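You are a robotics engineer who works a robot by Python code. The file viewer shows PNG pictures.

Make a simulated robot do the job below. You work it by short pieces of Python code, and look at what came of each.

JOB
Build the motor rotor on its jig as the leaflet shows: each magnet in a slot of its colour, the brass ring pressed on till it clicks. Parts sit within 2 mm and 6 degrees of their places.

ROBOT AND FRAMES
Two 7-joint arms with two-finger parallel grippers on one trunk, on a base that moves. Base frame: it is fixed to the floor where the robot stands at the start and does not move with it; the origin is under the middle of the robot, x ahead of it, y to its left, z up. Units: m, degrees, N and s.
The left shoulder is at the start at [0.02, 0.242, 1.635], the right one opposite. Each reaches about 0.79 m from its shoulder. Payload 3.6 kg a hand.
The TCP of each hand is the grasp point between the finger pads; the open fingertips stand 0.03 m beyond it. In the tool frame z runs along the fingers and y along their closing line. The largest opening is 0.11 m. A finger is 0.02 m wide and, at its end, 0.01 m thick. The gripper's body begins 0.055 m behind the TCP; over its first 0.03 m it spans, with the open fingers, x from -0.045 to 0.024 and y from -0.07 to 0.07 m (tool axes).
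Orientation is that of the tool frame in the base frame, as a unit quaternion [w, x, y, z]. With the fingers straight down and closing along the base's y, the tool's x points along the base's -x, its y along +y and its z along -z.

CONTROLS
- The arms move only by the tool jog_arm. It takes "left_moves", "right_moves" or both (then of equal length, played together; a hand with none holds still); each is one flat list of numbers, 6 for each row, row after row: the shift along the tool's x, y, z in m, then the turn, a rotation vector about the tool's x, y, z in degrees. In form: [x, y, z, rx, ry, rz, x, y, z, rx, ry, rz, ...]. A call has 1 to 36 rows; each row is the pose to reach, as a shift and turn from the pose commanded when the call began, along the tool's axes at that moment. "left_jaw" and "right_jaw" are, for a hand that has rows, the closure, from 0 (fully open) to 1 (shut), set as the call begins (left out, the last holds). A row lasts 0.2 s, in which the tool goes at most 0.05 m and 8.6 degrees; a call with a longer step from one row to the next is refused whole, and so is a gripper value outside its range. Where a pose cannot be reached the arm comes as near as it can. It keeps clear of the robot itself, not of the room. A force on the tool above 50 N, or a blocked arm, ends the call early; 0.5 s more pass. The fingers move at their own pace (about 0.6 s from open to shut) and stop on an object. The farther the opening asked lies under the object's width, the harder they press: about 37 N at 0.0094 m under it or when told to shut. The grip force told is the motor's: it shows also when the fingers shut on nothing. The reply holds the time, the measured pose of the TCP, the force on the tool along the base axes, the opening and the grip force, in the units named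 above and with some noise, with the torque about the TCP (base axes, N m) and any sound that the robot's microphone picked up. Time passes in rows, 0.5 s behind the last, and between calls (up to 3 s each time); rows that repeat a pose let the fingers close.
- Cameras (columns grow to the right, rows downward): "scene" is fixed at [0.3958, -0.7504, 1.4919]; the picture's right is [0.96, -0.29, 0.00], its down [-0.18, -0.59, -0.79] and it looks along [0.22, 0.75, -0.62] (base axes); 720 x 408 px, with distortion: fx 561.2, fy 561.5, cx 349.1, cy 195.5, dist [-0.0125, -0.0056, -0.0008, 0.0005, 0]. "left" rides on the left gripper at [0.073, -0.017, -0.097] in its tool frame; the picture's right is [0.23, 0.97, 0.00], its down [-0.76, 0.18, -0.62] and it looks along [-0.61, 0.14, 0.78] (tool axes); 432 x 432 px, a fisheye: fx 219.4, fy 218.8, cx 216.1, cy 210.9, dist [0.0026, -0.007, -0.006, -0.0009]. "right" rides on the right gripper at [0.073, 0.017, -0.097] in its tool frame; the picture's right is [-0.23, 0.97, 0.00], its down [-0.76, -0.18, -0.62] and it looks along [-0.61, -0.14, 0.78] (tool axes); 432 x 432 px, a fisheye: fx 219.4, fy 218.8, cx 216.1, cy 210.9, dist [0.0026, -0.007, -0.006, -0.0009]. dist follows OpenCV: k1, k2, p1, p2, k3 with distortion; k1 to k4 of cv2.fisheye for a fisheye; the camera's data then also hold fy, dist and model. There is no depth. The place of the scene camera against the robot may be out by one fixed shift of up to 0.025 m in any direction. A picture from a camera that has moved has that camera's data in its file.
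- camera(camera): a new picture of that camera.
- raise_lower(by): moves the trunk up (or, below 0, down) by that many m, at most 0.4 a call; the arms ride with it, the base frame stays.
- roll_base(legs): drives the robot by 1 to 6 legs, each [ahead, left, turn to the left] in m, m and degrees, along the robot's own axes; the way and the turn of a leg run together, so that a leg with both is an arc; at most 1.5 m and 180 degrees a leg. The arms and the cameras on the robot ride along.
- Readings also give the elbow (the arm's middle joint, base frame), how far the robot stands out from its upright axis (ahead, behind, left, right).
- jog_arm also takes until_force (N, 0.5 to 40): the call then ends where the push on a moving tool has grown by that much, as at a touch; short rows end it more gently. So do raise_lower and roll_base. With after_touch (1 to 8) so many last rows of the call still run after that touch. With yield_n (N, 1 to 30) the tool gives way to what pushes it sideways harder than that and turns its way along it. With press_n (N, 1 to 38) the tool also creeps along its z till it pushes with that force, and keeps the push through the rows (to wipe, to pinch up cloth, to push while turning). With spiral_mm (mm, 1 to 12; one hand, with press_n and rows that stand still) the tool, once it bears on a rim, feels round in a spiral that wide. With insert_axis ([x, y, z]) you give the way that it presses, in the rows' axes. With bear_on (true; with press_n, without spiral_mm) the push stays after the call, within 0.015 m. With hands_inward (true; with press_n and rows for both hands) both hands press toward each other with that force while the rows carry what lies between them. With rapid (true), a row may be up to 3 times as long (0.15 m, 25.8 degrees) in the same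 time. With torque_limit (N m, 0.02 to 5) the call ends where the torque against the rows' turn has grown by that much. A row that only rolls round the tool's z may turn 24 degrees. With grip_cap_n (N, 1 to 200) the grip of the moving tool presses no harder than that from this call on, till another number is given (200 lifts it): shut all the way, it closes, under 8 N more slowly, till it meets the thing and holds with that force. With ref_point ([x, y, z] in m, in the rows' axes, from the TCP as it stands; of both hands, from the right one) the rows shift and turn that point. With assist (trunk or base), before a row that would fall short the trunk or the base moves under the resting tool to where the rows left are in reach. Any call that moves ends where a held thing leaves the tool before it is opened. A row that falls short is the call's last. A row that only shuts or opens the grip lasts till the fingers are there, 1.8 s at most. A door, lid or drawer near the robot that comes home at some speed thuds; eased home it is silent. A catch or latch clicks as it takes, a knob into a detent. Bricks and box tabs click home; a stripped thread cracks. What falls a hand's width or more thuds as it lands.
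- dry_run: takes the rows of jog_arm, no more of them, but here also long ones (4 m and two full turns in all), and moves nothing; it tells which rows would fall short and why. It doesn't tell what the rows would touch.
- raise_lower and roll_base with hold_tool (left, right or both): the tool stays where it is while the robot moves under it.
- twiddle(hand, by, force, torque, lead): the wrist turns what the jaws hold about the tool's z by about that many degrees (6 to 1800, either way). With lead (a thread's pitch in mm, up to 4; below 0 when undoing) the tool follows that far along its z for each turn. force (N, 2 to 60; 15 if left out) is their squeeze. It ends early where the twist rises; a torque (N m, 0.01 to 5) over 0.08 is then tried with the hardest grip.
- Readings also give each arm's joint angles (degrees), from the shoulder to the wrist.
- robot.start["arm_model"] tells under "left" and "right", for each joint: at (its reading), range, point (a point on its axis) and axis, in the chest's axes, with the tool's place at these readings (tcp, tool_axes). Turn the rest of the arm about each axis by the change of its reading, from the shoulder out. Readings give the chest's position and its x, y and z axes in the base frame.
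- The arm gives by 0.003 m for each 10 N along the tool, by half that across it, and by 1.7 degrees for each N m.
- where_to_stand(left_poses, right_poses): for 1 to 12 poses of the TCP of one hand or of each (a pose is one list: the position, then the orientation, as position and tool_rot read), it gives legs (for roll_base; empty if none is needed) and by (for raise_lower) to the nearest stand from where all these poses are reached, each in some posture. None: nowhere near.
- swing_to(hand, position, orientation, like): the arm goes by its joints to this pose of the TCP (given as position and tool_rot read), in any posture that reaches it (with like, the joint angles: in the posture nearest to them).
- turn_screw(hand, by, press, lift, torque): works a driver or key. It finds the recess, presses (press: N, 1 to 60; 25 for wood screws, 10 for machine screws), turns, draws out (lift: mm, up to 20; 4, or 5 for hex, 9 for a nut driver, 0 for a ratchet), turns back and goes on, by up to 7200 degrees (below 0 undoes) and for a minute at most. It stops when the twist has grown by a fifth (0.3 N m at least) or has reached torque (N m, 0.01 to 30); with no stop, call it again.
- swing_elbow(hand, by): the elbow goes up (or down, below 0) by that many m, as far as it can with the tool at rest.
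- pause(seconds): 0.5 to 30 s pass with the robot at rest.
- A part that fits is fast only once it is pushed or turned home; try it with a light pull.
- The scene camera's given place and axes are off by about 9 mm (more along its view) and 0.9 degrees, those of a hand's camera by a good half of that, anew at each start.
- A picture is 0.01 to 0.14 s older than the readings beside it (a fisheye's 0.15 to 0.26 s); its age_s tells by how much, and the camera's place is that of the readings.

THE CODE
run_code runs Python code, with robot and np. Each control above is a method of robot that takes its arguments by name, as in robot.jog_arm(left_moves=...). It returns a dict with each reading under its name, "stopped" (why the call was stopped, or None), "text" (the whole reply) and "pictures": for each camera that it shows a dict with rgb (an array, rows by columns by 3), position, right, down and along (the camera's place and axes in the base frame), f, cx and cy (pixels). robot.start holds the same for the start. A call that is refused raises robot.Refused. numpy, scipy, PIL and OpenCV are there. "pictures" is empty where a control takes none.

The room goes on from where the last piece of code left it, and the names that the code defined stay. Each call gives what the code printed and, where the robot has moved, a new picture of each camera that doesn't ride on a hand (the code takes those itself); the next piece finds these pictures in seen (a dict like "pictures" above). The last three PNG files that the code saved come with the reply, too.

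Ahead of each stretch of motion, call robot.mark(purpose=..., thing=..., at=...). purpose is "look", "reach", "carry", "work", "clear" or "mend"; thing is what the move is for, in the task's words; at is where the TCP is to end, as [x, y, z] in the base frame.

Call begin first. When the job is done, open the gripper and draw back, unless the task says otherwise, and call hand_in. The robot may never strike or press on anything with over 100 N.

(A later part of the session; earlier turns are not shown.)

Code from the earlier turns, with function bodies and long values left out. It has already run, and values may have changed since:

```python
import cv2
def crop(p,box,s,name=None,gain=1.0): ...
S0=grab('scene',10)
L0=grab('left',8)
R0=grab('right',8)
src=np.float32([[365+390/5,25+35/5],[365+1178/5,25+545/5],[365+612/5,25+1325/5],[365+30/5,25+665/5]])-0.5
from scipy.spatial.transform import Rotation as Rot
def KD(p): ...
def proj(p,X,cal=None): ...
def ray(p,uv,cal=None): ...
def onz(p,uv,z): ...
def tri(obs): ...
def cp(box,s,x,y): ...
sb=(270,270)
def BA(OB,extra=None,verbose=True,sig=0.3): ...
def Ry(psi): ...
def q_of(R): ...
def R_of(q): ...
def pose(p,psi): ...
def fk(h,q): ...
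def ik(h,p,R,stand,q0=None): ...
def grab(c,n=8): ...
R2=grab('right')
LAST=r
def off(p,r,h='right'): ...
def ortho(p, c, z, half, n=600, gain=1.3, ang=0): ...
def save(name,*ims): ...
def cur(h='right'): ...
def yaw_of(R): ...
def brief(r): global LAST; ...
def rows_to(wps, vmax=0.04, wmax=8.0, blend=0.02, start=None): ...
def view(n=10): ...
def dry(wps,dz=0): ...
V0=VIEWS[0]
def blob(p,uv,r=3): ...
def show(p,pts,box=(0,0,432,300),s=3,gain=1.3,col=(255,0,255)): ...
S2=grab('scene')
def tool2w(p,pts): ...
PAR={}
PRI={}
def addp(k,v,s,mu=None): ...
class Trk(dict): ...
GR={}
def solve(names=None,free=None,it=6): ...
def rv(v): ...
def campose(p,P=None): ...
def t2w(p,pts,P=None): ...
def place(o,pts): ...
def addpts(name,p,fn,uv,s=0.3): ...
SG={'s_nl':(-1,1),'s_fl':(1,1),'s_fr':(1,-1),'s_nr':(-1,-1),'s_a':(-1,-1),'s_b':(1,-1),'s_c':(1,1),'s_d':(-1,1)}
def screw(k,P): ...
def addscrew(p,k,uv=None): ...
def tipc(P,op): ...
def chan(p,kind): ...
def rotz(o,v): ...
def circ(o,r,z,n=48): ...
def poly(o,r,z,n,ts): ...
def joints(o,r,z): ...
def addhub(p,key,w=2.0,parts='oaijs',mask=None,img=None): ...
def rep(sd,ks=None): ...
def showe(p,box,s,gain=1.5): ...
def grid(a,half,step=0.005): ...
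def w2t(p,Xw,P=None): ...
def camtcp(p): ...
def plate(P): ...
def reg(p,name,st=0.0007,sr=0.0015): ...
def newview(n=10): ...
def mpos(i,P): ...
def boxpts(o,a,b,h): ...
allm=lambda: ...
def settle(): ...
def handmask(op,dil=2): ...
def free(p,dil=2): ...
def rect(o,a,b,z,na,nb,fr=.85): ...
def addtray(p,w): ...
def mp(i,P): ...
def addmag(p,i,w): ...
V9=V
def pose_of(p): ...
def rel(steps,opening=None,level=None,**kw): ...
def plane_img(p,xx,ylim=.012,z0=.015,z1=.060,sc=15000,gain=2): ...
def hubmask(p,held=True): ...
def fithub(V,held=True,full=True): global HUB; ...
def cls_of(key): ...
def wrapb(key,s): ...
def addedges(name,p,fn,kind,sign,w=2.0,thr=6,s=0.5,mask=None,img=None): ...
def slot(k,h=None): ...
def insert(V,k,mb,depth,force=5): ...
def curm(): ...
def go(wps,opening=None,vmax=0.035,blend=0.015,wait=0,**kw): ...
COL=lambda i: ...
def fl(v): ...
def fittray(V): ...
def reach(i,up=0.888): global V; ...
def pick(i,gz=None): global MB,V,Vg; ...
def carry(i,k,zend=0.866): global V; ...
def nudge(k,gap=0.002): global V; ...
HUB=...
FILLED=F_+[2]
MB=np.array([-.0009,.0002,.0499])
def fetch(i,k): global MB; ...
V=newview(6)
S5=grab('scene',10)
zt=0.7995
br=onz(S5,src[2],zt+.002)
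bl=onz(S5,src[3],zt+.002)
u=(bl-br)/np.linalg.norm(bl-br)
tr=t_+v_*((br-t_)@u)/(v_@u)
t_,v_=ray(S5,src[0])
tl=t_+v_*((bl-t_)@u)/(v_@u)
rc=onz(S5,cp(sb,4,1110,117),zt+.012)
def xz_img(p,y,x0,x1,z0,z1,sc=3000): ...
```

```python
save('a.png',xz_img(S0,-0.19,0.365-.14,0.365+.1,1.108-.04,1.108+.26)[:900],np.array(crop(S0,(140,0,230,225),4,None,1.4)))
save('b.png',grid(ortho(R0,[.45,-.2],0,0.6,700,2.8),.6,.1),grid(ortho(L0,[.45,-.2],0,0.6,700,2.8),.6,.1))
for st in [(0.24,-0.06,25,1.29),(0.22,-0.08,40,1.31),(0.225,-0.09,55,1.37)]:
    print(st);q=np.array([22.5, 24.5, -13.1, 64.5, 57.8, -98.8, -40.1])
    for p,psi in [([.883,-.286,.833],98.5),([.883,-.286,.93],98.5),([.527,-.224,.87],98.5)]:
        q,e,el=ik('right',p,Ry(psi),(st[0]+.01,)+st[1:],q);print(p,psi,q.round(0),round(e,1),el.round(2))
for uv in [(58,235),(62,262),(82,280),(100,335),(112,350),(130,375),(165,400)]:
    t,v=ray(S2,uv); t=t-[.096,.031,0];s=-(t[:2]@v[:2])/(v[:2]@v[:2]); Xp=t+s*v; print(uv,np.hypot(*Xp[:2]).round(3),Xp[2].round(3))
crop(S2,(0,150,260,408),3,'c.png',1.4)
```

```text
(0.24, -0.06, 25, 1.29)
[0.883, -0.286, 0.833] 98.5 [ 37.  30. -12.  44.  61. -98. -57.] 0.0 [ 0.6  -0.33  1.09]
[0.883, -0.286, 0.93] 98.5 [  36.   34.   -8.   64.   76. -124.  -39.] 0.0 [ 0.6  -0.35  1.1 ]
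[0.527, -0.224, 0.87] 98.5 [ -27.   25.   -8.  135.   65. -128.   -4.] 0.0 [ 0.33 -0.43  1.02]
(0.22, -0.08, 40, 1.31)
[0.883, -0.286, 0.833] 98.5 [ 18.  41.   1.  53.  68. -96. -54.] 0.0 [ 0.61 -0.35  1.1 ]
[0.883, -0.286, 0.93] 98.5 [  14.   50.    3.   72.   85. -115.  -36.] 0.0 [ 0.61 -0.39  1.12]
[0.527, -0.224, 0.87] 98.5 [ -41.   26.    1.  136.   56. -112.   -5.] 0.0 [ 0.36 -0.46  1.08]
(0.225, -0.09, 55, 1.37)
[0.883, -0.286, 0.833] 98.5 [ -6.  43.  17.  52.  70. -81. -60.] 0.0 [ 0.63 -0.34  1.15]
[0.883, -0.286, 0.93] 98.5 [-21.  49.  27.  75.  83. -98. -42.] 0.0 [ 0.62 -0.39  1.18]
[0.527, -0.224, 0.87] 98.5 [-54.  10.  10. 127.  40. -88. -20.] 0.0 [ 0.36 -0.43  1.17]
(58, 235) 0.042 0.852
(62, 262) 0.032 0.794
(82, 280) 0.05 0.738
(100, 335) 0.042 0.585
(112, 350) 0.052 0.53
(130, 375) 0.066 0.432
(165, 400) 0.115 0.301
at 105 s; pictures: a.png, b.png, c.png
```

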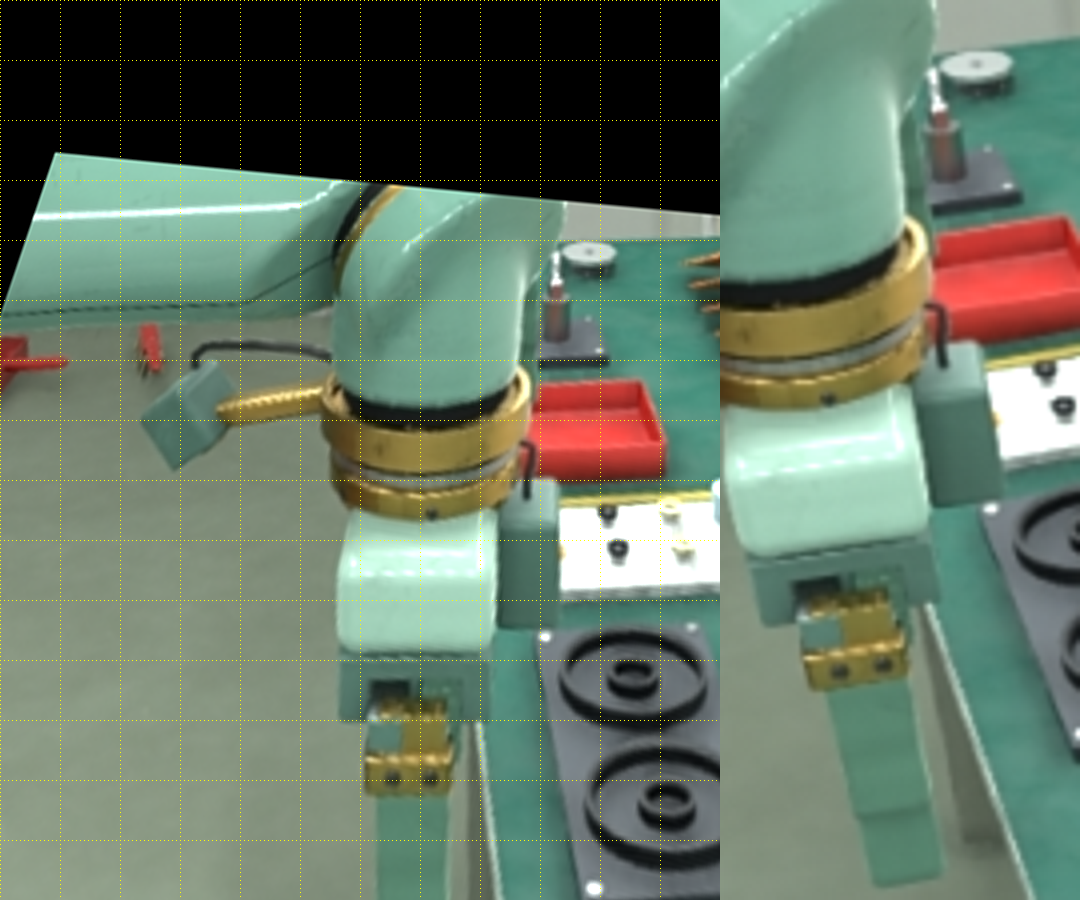

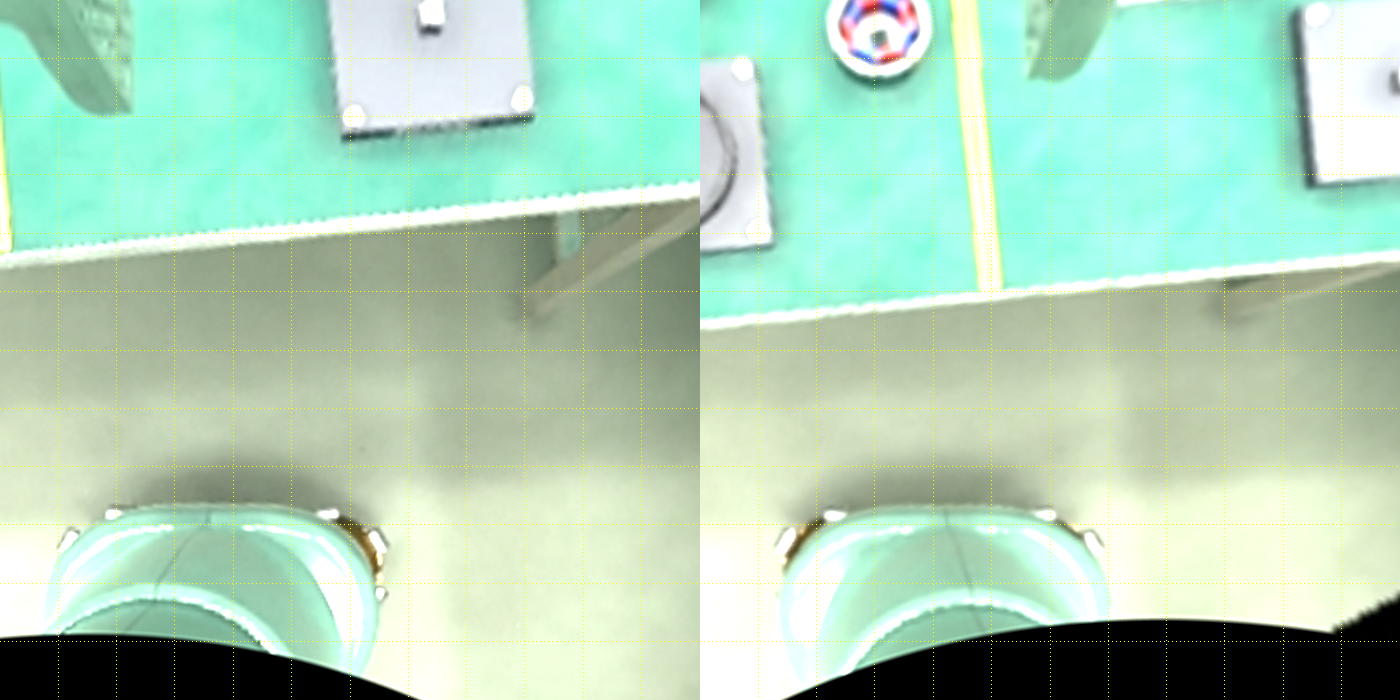

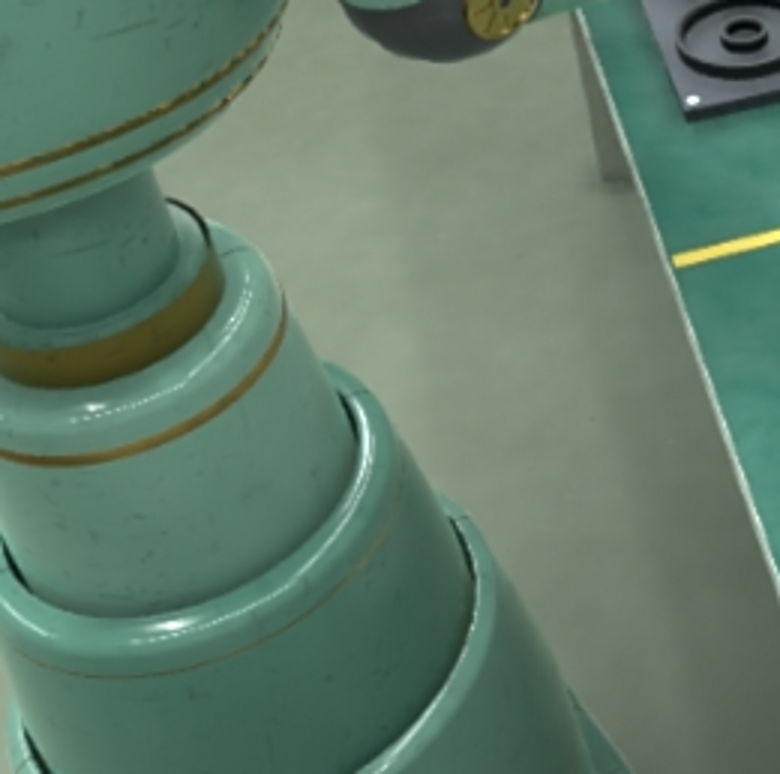

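```python
for uv in [(35,55),(60,115),(85,160),(97,178)]: print('side table',onz(R0,uv,0.8),onz(R0,uv,0.7))
def Rz(a): return Rot.from_euler('z',a,degrees=True).as_matrix()
for st in [(0.23,-0.17,53)]:
    eq=lambda p,y:(Rz(24.9-st[2])@(np.array(p)-[st[0],st[1],0])+[.095,.0306,0],y+24.9-st[2])
    dry([([.542,-.207,.9],140),([.535,-.27,.925],72)]+[eq(*w) for w in[([.81,-.30,.91],98.5),([.885,-.295,.875],98.5),([.883,-.286,.83],98.5),([.885,-.30,.87],98.5),([.8,-.30,.915],98.5),([.6,-.24,.915],97),([.527,-.224,.90],95.7),([.527,-.224,.86],95.7)]])
    print('rides to',Rz(st[2]-24.9)@(np.array([.535,-.27,.925])-[.095,.0306,0])+[st[0],st[1],0])
crop(R0,(0,0,220,260),4,'a.png',2)
```

```text
side table [ 0.1055 -0.5249  0.8   ] [ 0.0585 -0.6123  0.7   ]
side table [ 0.2772 -0.5102  0.8   ] [ 0.2724 -0.594   0.7   ]
side table [ 0.3992 -0.4984  0.8   ] [ 0.4246 -0.5794  0.7   ]
side table [ 0.4513 -0.4912  0.8   ] [ 0.4895 -0.5704  0.7   ]
every row is in reach
rides to [ 0.7597 -0.2279  0.925 ]
at 105 s; pictures: scene, a.png
```

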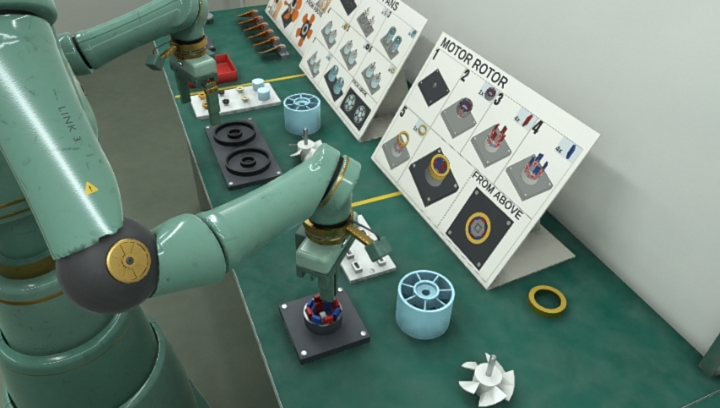

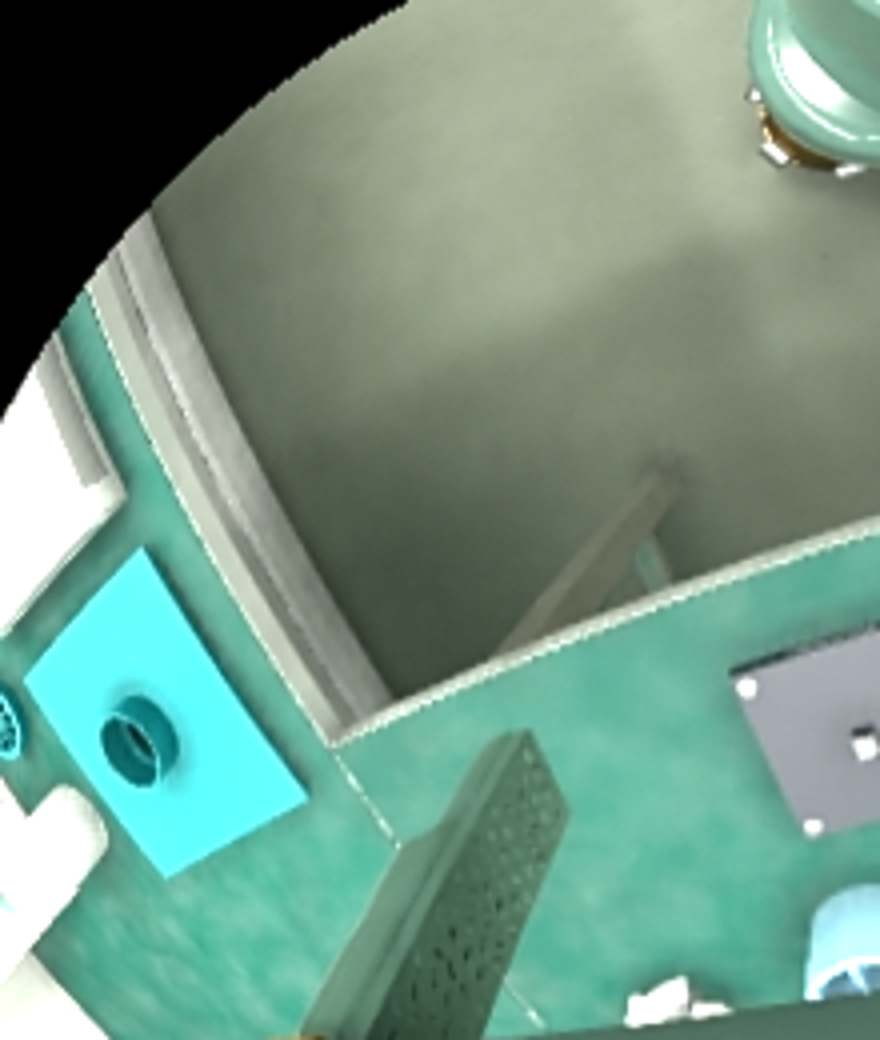

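```python
FILLED.append(1);p0,R=curm()
robot.mark(purpose='clear',thing='blue magnet',at=[.535,-.27,.925])
go([([p0[0],p0[1],.897],yaw_of(R)),([.535,-.27,.925],71)],opening=0.016,wait=1,blend=0.012)
V=settle();S6=grab('scene');reg(S6,'S6');fithub(V,held=False,full=False)
tops=lambda h=.010:np.vstack([boxpts(np.r_[slot(k)+[0,0,h],HUB[3]+k*np.pi/4],.0021,.0063,0) for k in range(8)])
save('a.png',show(V,proj(V,tops()),(150,110,300,260),6),show(S6,proj(S6,tops()),(298,285,348,335),18))
```

```text
t 108.4 p [ 0.5337 -0.269   0.9249] yaw 71.04 z [0.0016 0.0012] F [0.5, 0.1, 1.6] T [0.04, 0.0, -0.03] open 0.0158 0.0 q [-15.6, 34.7, 14.7, 105.6, 74.9, -114.4, -11.0] chest 1.3713 L [0.4035, 0.305, 0.9327] None ["right joints allow a turn about the tool's z of: [220.0, -170.0]"]
t 108.9 p [ 0.5337 -0.2691  0.9249] yaw 71.04 z [ 0.0012 -0.0016] F [0.0, -0.2, 0.5] T [-0.07, -0.02, 0.01] open 0.0158 0.0 q [-15.6, 34.8, 14.6, 105.5, 74.9, -114.5, -11.1] chest 1.3713 L [0.4035, 0.305, 0.9327] None []
V48 mean [ 0.5347 -0.2687  0.925 ] yaw 71.08 tilt [0.0029 0.0003] cam-read [2.1 0.8 0.2]
hub [ 0.5278 -0.2237  0.8344  0.1023] -jig mm,mrad [ 0.6   0.23 19.94  2.11] sd yaw 0.0346 d [-0.8 -0.5  0.5 -0.3  0.3  0.2] {'p:s_nlV48': (2, 0.3), 'p:s_frV48': (2, 1.1), 'p:s_nrV48': (2, 0.6), 'e:hubV48oV48': (15, 0.4), 'e:hubV48mV48': (0, nan), 'e:hubV48iV48': (5, 0.3), 'e:plateV48': (35, 0.2)}
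at 109 s; pictures: scene, a.png
```

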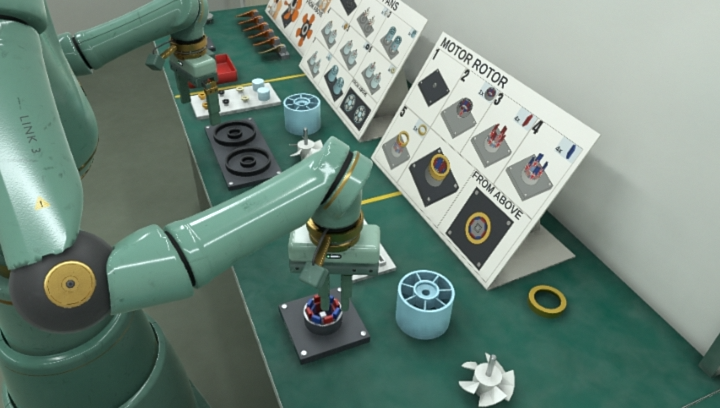

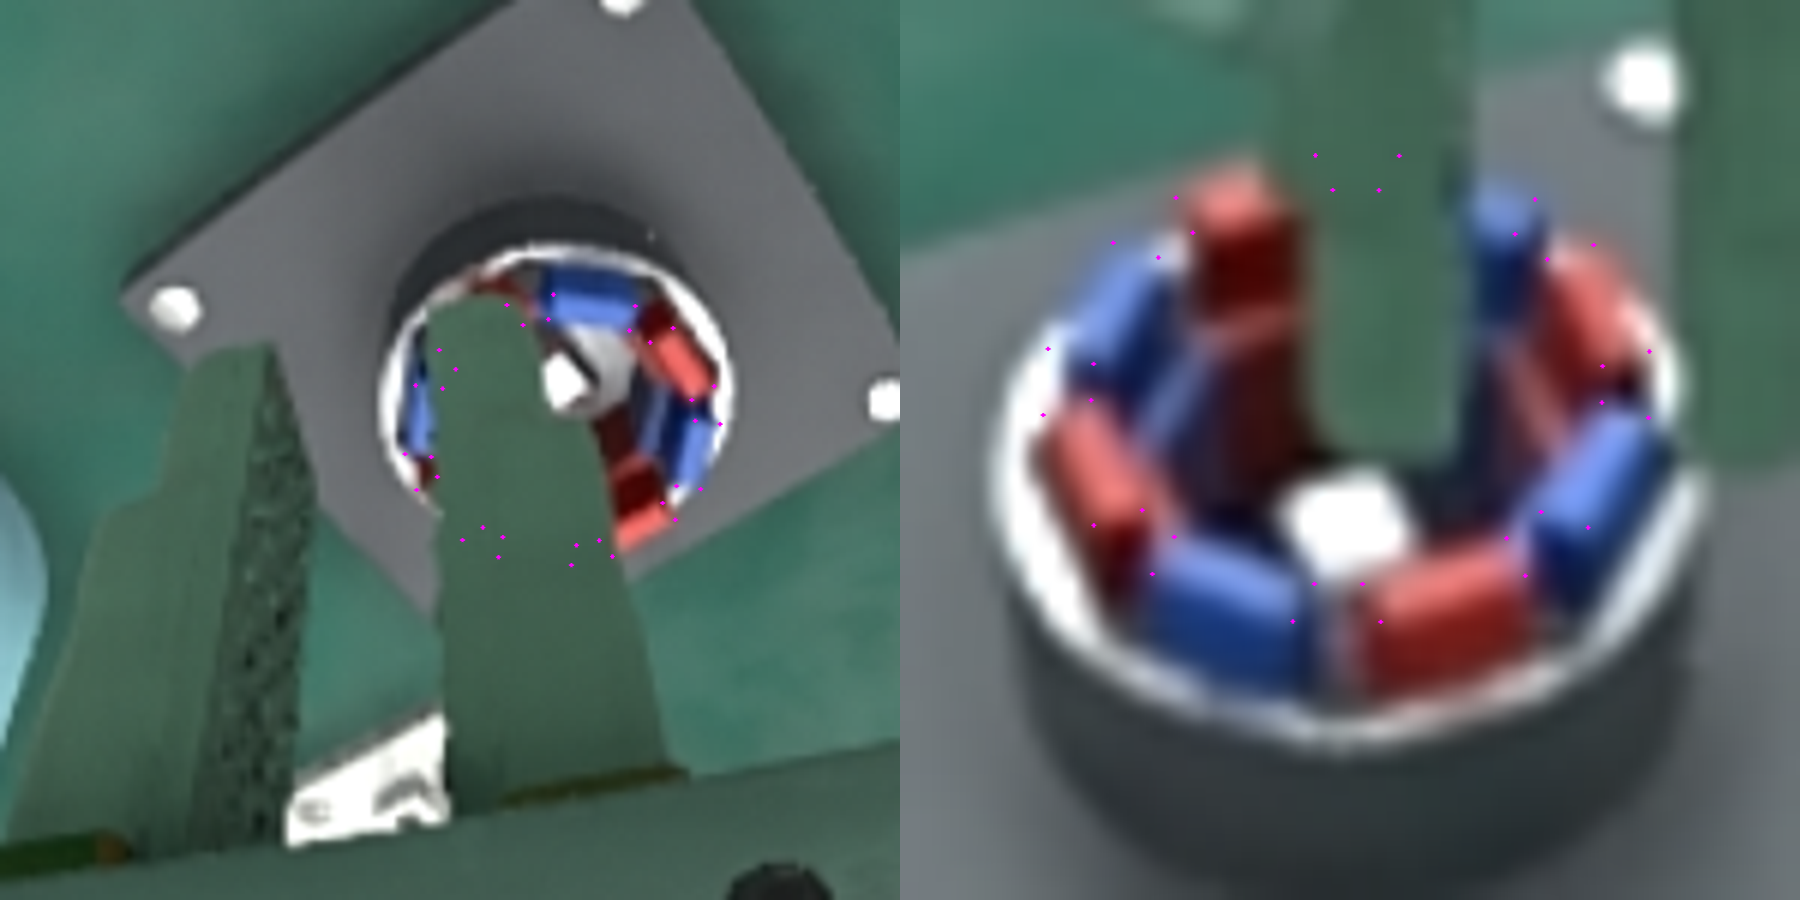

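```python
robot.mark(purpose='reach',thing='brass ring',at=[.883,-.284,.832])
brief(robot.roll_base(legs=[[-0.0213,-0.2433,28.1]]));print(LAST['robot x, y, heading'],LAST['right_elbow'])
V=settle();S7=grab('scene');reg(S7,'S7')
lf=np.vstack([np.linspace(br,tr,12),np.linspace(br,bl,12)])
save('a.png',show(V,proj(V,np.vstack([lf,circ(np.r_[rc,0],.03,0,16)[0]])),(0,0,432,330),3))
save('b.png',show(S7,proj(S7,tops()),(298,285,348,335),14))
```

```text
t 112.2 p [ 0.7582 -0.2276  0.9244] yaw 99.24 z [0.0013 0.0015] F [0.1, 0.2, 0.4] T [0.0, 0.02, 0.0] open 0.0158 0.0 q [-15.6, 34.8, 14.6, 105.6, 74.9, -114.5, -11.1] chest 1.3704 L [0.3722, 0.2169, 0.9323] None []
[0.2297, -0.1717, 53.0] [0.562, -0.4404, 1.1196]
t 112.7 p [ 0.7577 -0.2273  0.9246] yaw 99.24 z [0.0028 0.0002] F [-0.7, 0.1, -0.1] T [-0.03, -0.05, 0.02] open 0.0158 0.1 q [-15.6, 34.8, 14.6, 105.6, 74.9, -114.5, -11.1] chest 1.3713 L [0.3718, 0.2173, 0.9322] None []
V49 mean [ 0.7578 -0.2272  0.9254] yaw 99.23 tilt [0.0028 0.0014] cam-read [0.2 0.1 1.5]
at 113 s; pictures: scene, a.png, b.png
```

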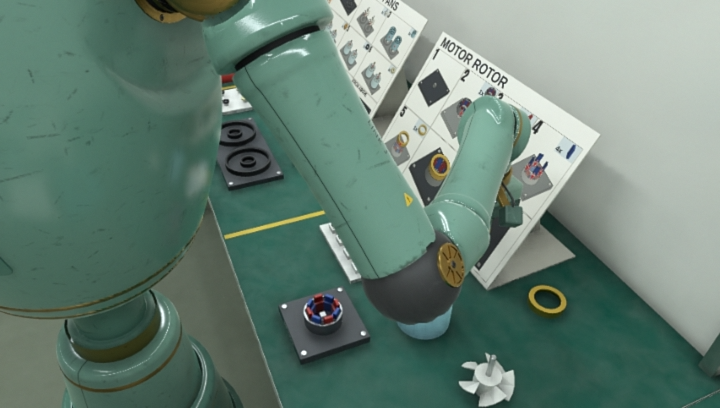

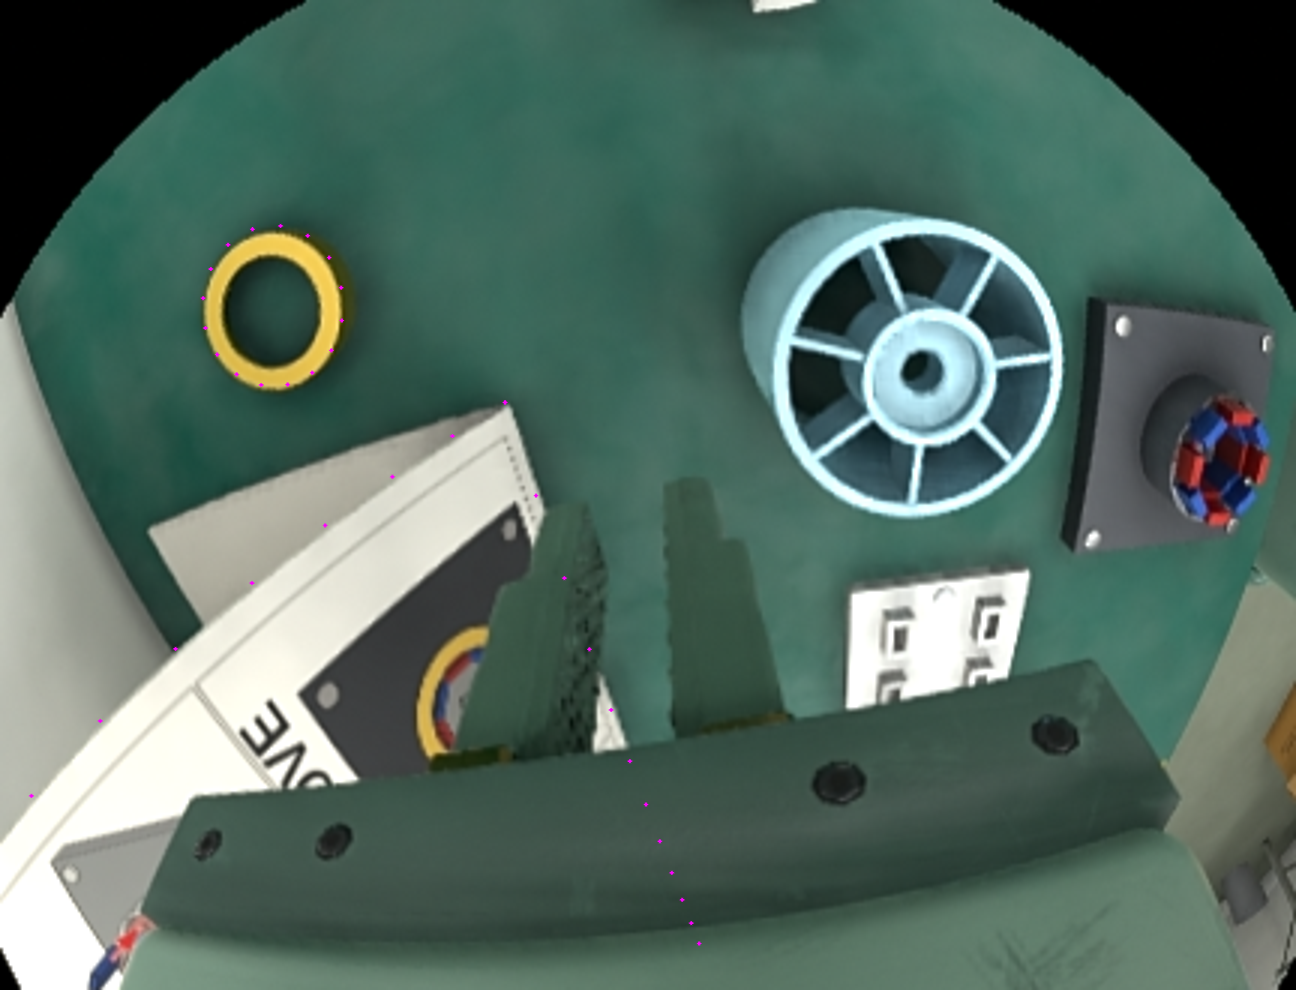

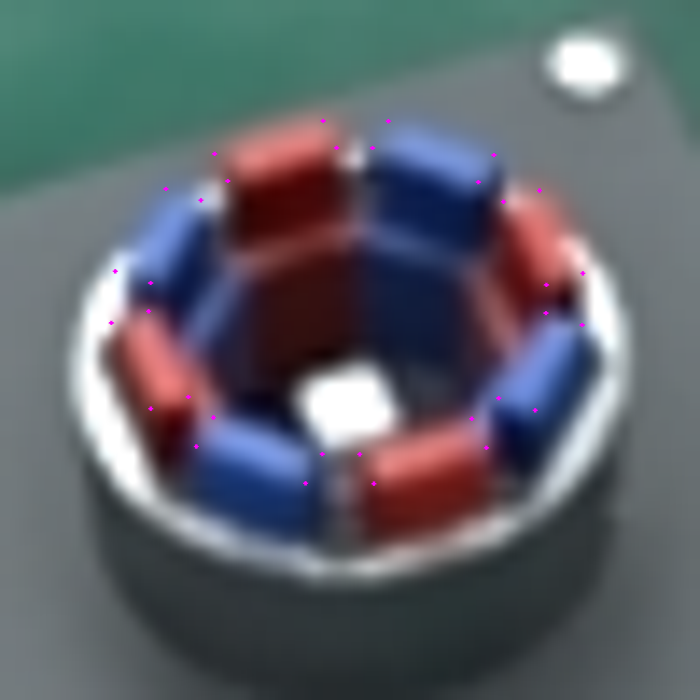

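```python
V49=V
for k in['s_fl','s_fr']: addscrew(V49,k)
addp('ring',np.r_[rc,0],np.array([.01,.01,.01,1e-6]));addp('rd',[.0295,.0205],.002)
def addring(p,key,w,mask=None):
    addedges('ro',p,lambda P:circ(P[key],P['rd'][0],0),'R',-1,w,10,mask=mask or free(p));addedges('ri',p,lambda P:circ(P[key],P['rd'][1],0),'R',1,w,10,mask=mask or free(p))
RV=[V49,S7]
def solvering(): return solve([g for g in GR if any(g.endswith(p['id']) for p in RV)],[k for k in PAR if k.startswith(('ring','b_r'))]+['rd']+['d'+p['id'] for p in RV],4)
for w in(3,1.5):
    for p in RV: addring(p,'ring',w)
    sd=solvering()
rep(sd);rg=PAR['ring'][:3].copy();print('clearance',(rg-br)@u)
go([([.778,-.312,.92],98.5),([rg[0]+.002,rg[1]-.014,.885],98.5),([rg[0],rg[1]-.003,.852],98.5)],opening=0.080,vmax=0.03,blend=0.02)
V=settle();RV.append(V)
for w in(4,1.5): addring(V,'ring',w);sd=solvering()
rep(sd);print('ring in tool',w2t(V,PAR['ring'][:3]))
save('a.png',showe(V,(60,80,380,300),4,1.4))
```

```text
b_riS [-189.46] +- [142.43]
b_riV [113.93] +- [201.51]
b_roS [-37.67] +- [142.94]
b_roV [102.15] +- [200.7]
dV49 [-0.1  -0.1   0.87 -0.24  0.9  -0.65] +- [0.31 0.34 0.21 1.4  1.31 1.33]
rd [29.38 21.28] +- [0.26 0.26]
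ring [ 884.75 -281.67  809.69   -0.  ] +- [0.54 0.51 0.75 0.  ]
clearance -0.06220998395341992
t 114.9 p [ 0.8858 -0.2843  0.8533] yaw 98.76 z [-0.0013 -0.0015] F [0.3, -0.1, -0.9] T [0.0, 0.0, -0.01] open 0.0804 0.0 q [4.5, 39.3, 12.6, 59.0, 65.6, -90.7, -47.9] chest 1.3715 L [0.3717, 0.2173, 0.9322] None ["right joints allow a turn about the tool's z of: [290.0, -130.0]"]
t 115.4 p [ 0.8858 -0.2838  0.8518] yaw 98.76 z [-0.0013 -0.0015] F [-0.9, 0.6, -0.7] T [-0.01, -0.01, 0.0] open 0.0804 0.0 q [4.4, 39.2, 12.6, 59.2, 65.5, -90.6, -47.8] chest 1.3715 L [0.3717, 0.2174, 0.9322] None []
V50 mean [ 0.8856 -0.2838  0.8519] yaw 98.73 tilt [-0.0001  0.0002] cam-read [-0.4 -0.1  0.2]
b_riS [-231.18] +- [113.52]
b_riV [40.62] +- [168.88]
b_roS [7.75] +- [122.66]
b_roV [162.37] +- [175.37]
dV49 [-0.12 -0.18  0.87 -0.27  0.87 -0.97] +- [0.3  0.29 0.2  1.4  1.29 1.1 ]
dV50 [ 0.41 -0.73 -0.49 -0.25  0.01 -0.  ] +- [0.39 0.28 0.43 1.47 1.47 1.5 ]
rd [29.28 21.35] +- [0.21 0.19]
ring [ 884.57 -281.82  809.94   -0.  ] +- [0.41 0.4  0.58 0.  ]
ring in tool [-0.0029  0.001   0.0415]
at 115 s; pictures: scene, a.png
```

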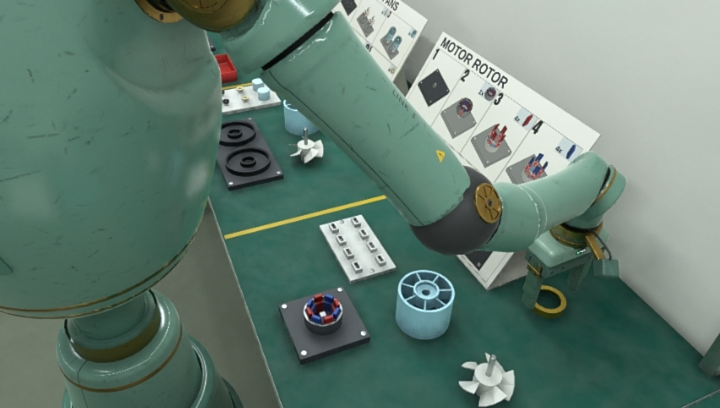

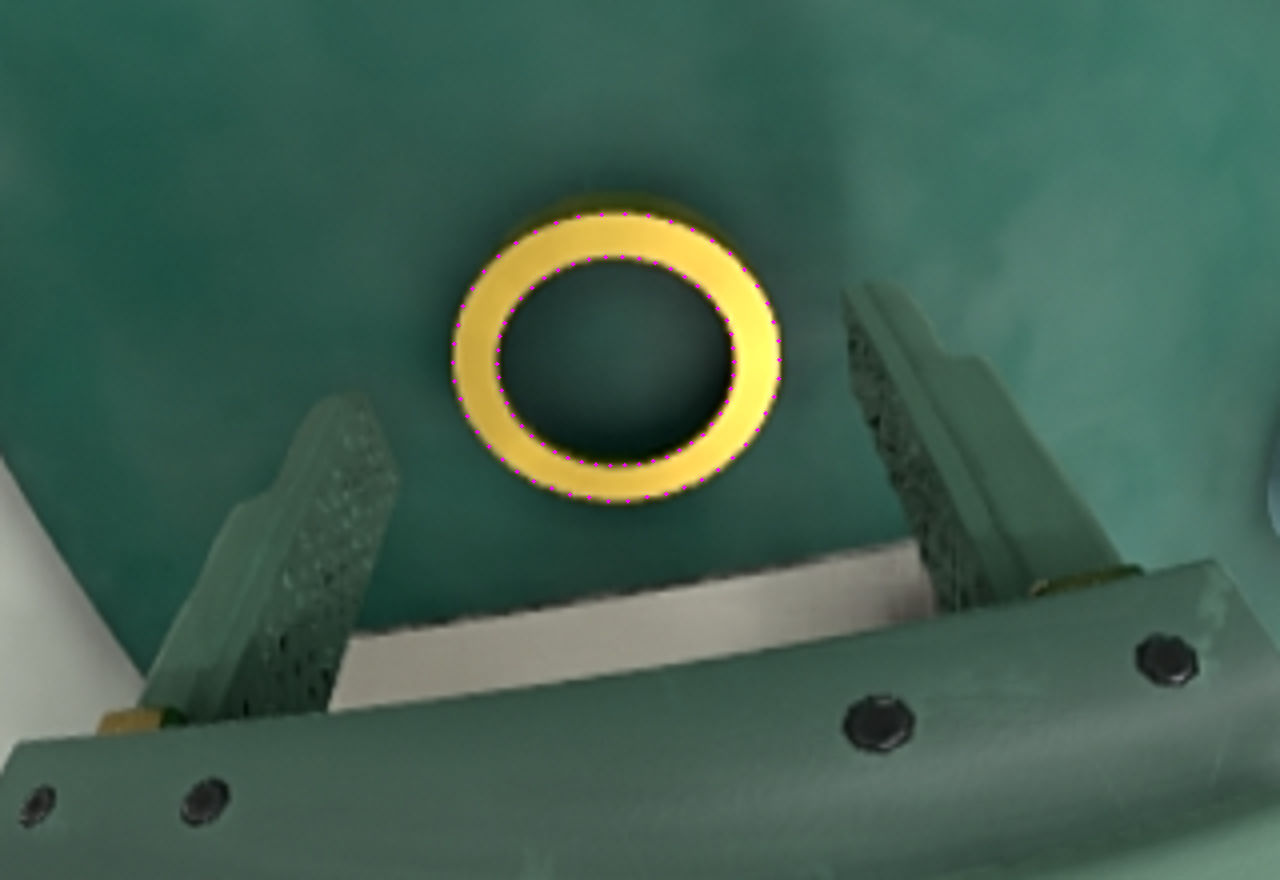

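```python
d=PAR['ring'][:3]-t2w(V,[-.0002,0,.0213]);print(d)
rel([[d[0]*.5,d[1]*.5,d[2]*.25],[d[0],d[1],d[2]*.6],[d[0],d[1],d[2]*.88],[*d]],until_force=6)
assert LAST['stopped'] is None
brief(robot.jog_arm(right_moves=[0,0,0,0,0,0],right_jaw=1.0,grip_cap_n=200))
V=newview(6);RV.append(V);addp('ring1',PAR['ring'],np.array([.002,.002,.001,1e-6]))
for w in(3,1.5): addring(V,'ring1',w);sd=solvering()
print('ring in tool',w2t(V,PAR['ring1'][:3]),PAR['rd'])
save('a.png',showe(V,(130,110,300,250),6,1.4))
```

```text
[-0.0014  0.0026 -0.0202]
t 116.8 p [ 0.8835 -0.2822  0.8319] yaw 98.76 z [-0.0013 -0.0015] F [-0.4, -0.1, -1.2] T [0.01, 0.02, 0.01] open 0.0804 0.0 q [7.1, 38.1, 10.7, 53.5, 63.0, -85.9, -51.3] chest 1.3715 L [0.3717, 0.2174, 0.9321] None ["right joints allow a turn about the tool's z of: [280.0, -120.0]"]
t 117.8 p [ 0.8842 -0.2814  0.8318] yaw 98.76 z [-0.0041 -0.0017] F [-0.1, -0.3, 0.2] T [0.0, 0.02, -0.01] open 0.0573 37.1 q [7.4, 38.2, 10.6, 53.0, 63.1, -86.0, -51.5] chest 1.3715 L [0.3717, 0.2174, 0.9321] None ["right joints allow a turn about the tool's z of: [280.0, -120.0]"]
V51 mean [ 0.885 -0.281  0.832] yaw 98.69 tilt [-0.0038 -0.0006] cam-read [1.6 0.9 0.3]
ring in tool [ 0.0001 -0.      0.021 ] [0.0293 0.0215]
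at 118 s; pictures: scene, a.png
```

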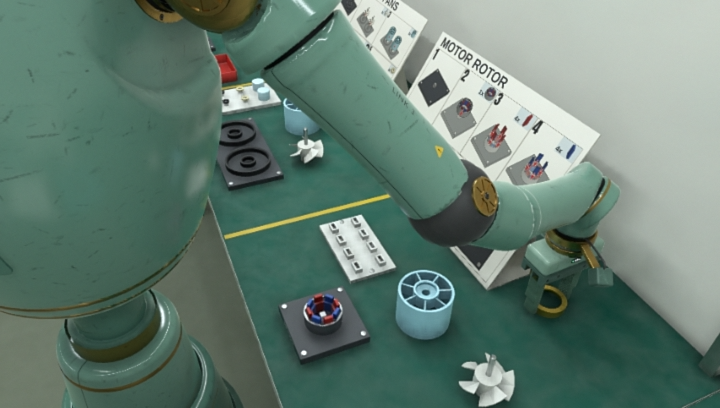

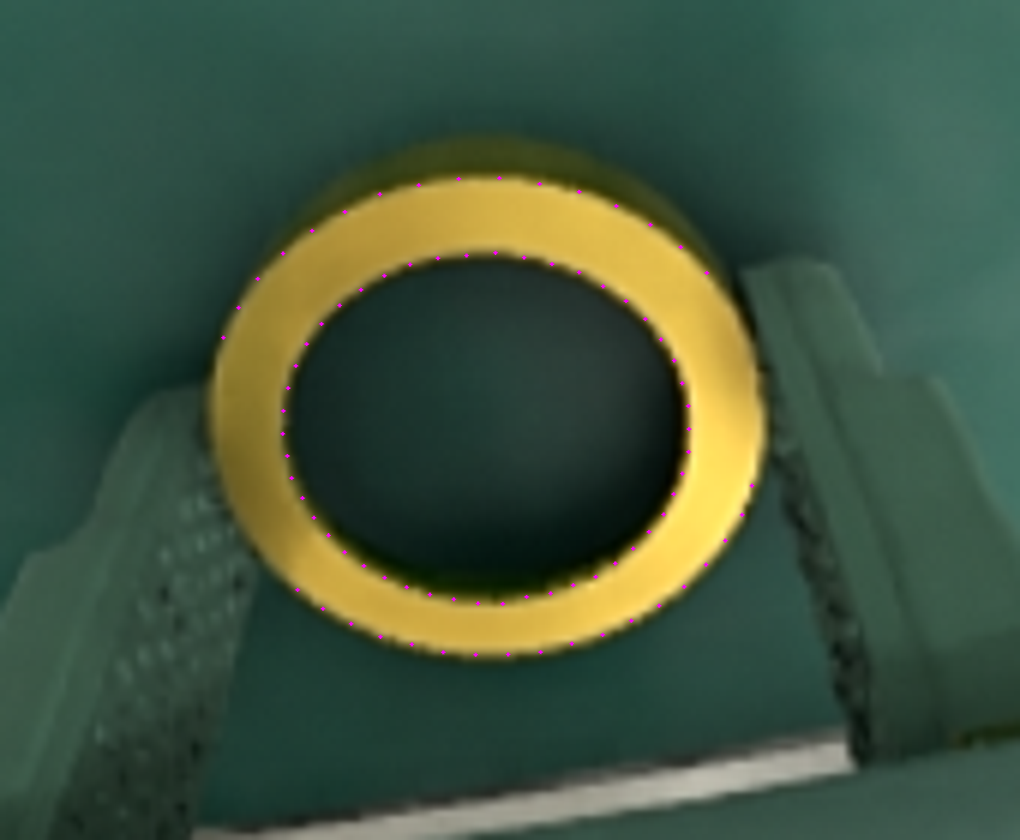

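```python
HUB[:2]=[.5276,-.2239]
robot.mark(purpose='carry',thing='brass ring',at=[float(HUB[0]),float(HUB[1]),.866])
go([([.8855,-.288,.862],98.6),([.84,-.303,.916],98.5),([.76,-.288,.918],98),([HUB[0]+.012,HUB[1]-.003,.916],96),([HUB[0],HUB[1],.895],95.7),([HUB[0],HUB[1],.883],95.7)],vmax=0.035,blend=0.015)
V=settle();S8=grab('scene');reg(S8,'S8')
PRI['rd']=(np.array([.029,.021]),np.array([.00008,.002]))
def fitjig(V):
    f=free(V,7);hull=cv2.convexHull(proj(V,np.vstack([circ(HUB,.033,z,24)[0] for z in(.03,-.021)])).astype(np.float32))
    out=lambda uv,d=0:np.array([cv2.pointPolygonTest(hull,(float(u),float(v)),True)<-d for u,v in uv])
    for k in SG:
        if len(k)==4:
            uv=proj(V,screw(k,PAR))[None]
            if f(uv,0)[0] and out(uv,4)[0]: addscrew(V,k)
    mine=lambda:[g for g in GR if g.endswith(V['id'])];f2=free(V,3);solve(mine(),['d'+V['id']])
    for w in(2,1.3): addedges('plate',V,plate,'R',-1,w,4,.7,mask=lambda uv,Xs:f2(uv,Xs)&out(uv));solve(mine(),['d'+V['id']],4)
def fitring(V,guess,S=None):
    key='ring'+V['id'];RV.append(V);addp(key,np.r_[guess,0],np.array([.003,.003,.003,1e-6]))
    for w in(3,1.5): addring(V,key,w);sd=solvering()
    print('ring in tool',w2t(V,PAR[key][:3]),'ring-hub',PAR[key][:3]-HUB[:3],PAR['rd'],'rms',[np.sqrt(np.mean(GR['e:'+n+V['id']](PAR)**2)).round(2) for n in('ro','ri')],(PAR['d'+V['id']]*1000).round(1));return PAR[key].copy()
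fitjig(V);RG=fitring(V,t2w(V,[.0005,0,.02]));print(PAR['ring'],PAR['b_roV'])
save('a.png',showe(V,(100,60,320,250),5,1.4))
save('b.png',grid(ortho(V,HUB,HUB[2]+.01,0.036,650,2,np.degrees(HUB[3])),.036),show(S8,np.vstack([proj(S8,circ(RG,.029,z,32)[0]) for z in(0,-.012)]),(290,275,355,340),10))
```

```text
t 121.0 p [ 0.5273 -0.2245  0.8827] yaw 95.68 z [ 0.0001 -0.0028] F [-0.6, -0.9, 0.0] T [0.0, -0.03, -0.03] open 0.0573 37.7 q [-39.6, 13.3, -1.8, 128.1, 41.1, -103.5, -0.7] chest 1.3713 L [0.3718, 0.2173, 0.9322] None ["right joints allow a turn about the tool's z of: [50.0, -220.0]"]
t 121.5 p [ 0.5273 -0.2244  0.8824] yaw 95.68 z [ 0.0001 -0.0028] F [0.7, -0.3, -0.7] T [0.02, 0.01, 0.06] open 0.0573 37.2 q [-39.5, 13.4, -1.8, 128.0, 41.1, -103.4, -0.7] chest 1.3713 L [0.3712, 0.2174, 0.9324] None []
V52 mean [ 0.5273 -0.2236  0.8828] yaw 95.60 tilt [ 0.0013 -0.0001] cam-read [-0.1  1.5  0.8]
ring in tool [0.0003 0.0001 0.0207] ring-hub [-0.0008 -0.0002  0.0275] [0.029  0.0214] rms [np.float64(0.22), np.float64(0.61)] [-0.5 -0.2 -0.2 -0.1  0.6 -1. ]
[ 0.8845 -0.2819  0.8101 -0.    ] [0.3566]
at 122 s; pictures: scene, a.png, b.png
```

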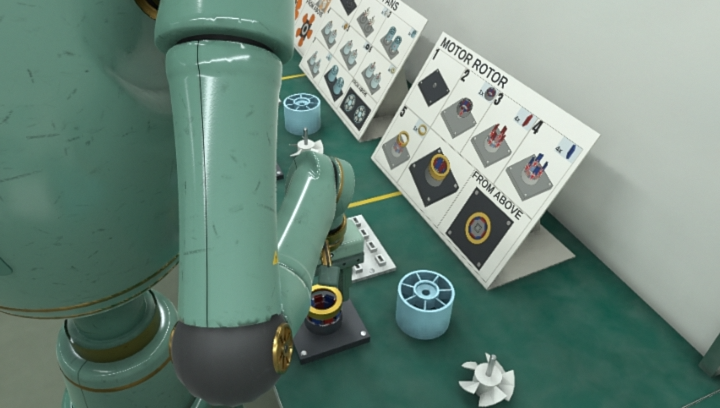

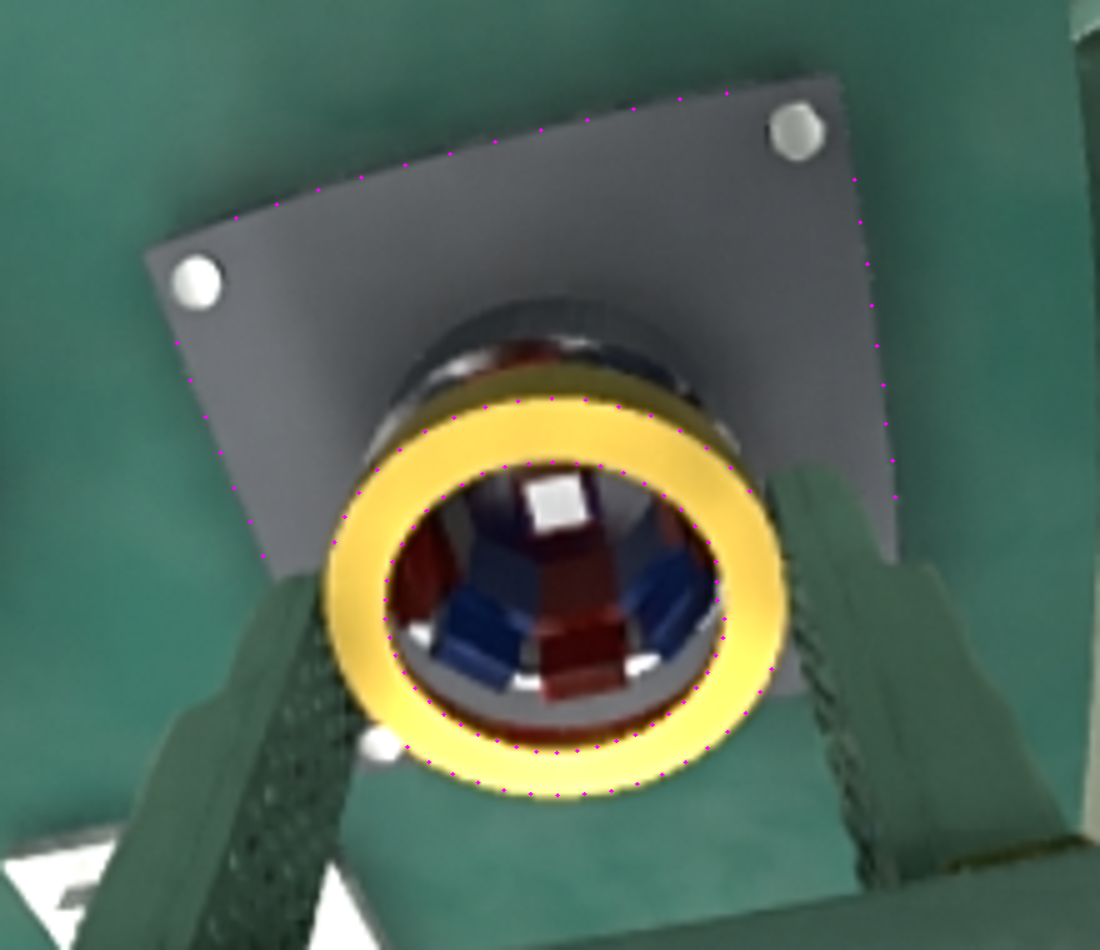

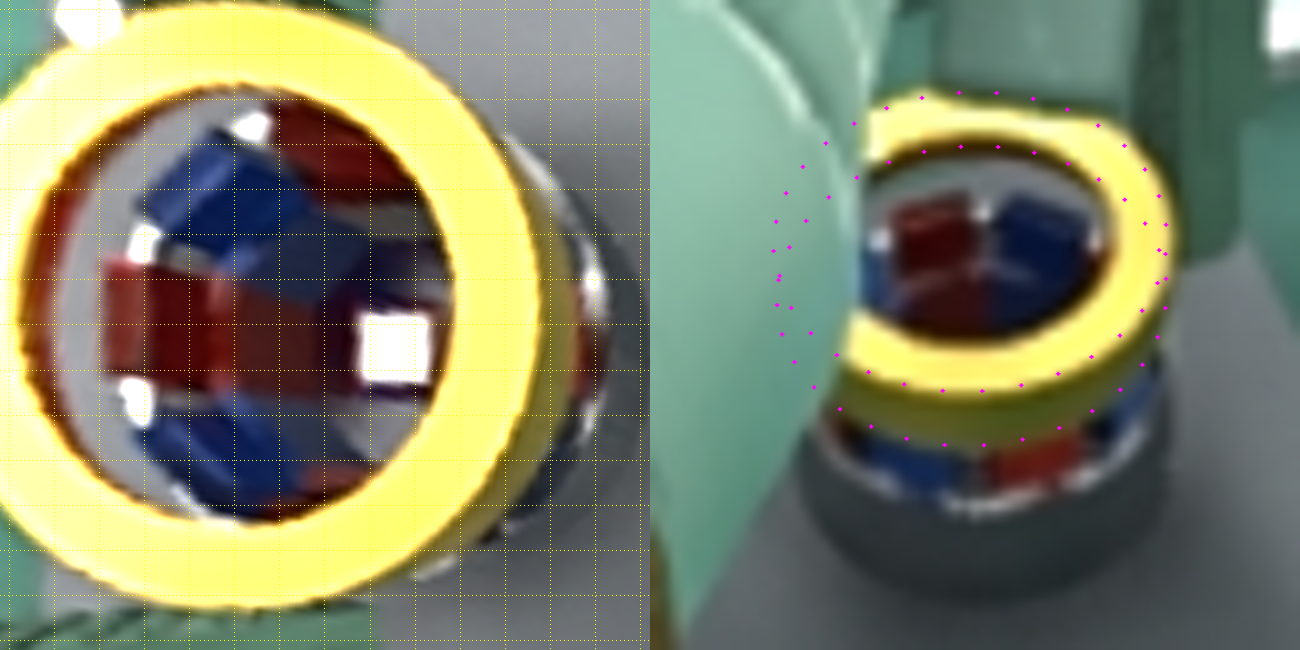

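```python
rel([[.0006,.0003,-.0015],[.0006,.0003,-.0033]])
V=settle();fitjig(V);RG=fitring(V,t2w(V,[.0003,0,.0207]))
d=HUB[:3]-RG[:3];d[1]+=.00015;assert np.abs(d[:2]).max()<.001
z0=cur()[0][2]
rel([[d[0],d[1],-z] for z in(.0004,.0015,.003,.005,.0075,.010,.012,.0135,.015)],until_force=6);print('down',z0-cur()[0][2])
V=newview(6);fitjig(V);RG=fitring(V,t2w(V,[.0003,0,.0207]));S8=grab('scene');reg(S8,'S8')
save('a.png',showe(V,(120,80,300,240),5,1.4),np.array(crop(S8,(285,270,365,350),10,None,1.4)))
```

```text
t 122.2 p [ 0.5276 -0.2228  0.8798] yaw 95.68 z [ 0.0001 -0.0028] F [-0.8, -0.6, -1.9] T [-0.01, 0.01, 0.01] open 0.0573 36.7 q [-39.2, 13.4, -1.9, 127.4, 40.9, -102.9, -0.9] chest 1.3712 L [0.3711, 0.2175, 0.9324] None ["right joints allow a turn about the tool's z of: [50.0, -220.0]"]
t 122.7 p [ 0.5276 -0.2229  0.8799] yaw 95.68 z [ 0.0001 -0.0028] F [0.4, -0.1, -0.5] T [-0.02, -0.04, -0.02] open 0.0573 37.0 q [-39.2, 13.4, -1.9, 127.4, 40.9, -102.9, -0.9] chest 1.3713 L [0.3711, 0.2174, 0.9324] None []
V53 mean [ 0.5281 -0.2221  0.8796] yaw 95.60 tilt [-0.0003 -0.0013] cam-read [ 0.9  1.5 -0.6]
ring in tool [0.0003 0.0001 0.0207] ring-hub [0.     0.0009 0.0246] [0.029  0.0214] rms [np.float64(0.34), np.float64(0.41)] [-0.4 -0.6  0.1 -0.2  0.3 -0.2]
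t 125.1 p [ 0.5268 -0.2235  0.8681] yaw 95.68 z [-0.0013 -0.0015] F [0.2, -0.5, -0.1] T [-0.03, 0.06, 0.07] open 0.0573 37.3 q [-38.8, 13.8, -2.5, 124.9, 39.8, -100.1, -1.9] chest 1.3712 L [0.371, 0.2175, 0.9323] stopped in row 9 (right hand): the force on the tool changed by as much as was asked; the commanded pose now lies on the row's line, as far along as the tool got ["right joints allow a turn about the tool's z of: [50.0, -220.0]", 'heard: snap', "stopped in row 9 (right hand): the force on the tool changed by as much as was asked; the commanded pose now lies on the row's line, as far along as the tool got"]
down 0.011800000000000033
V54 mean [ 0.5273 -0.2232  0.8684] yaw 95.63 tilt [-0.     -0.0001] cam-read [0.9 0.5 0.5]
ring in tool [0.0003 0.0001 0.0207] ring-hub [0.     0.0002 0.0129] [0.029  0.0214] rms [np.float64(0.26), np.float64(0.4)] [ 0.4 -0.2 -0.4 -0.2  0.3 -1. ]
at 125 s; pictures: scene, a.png
```

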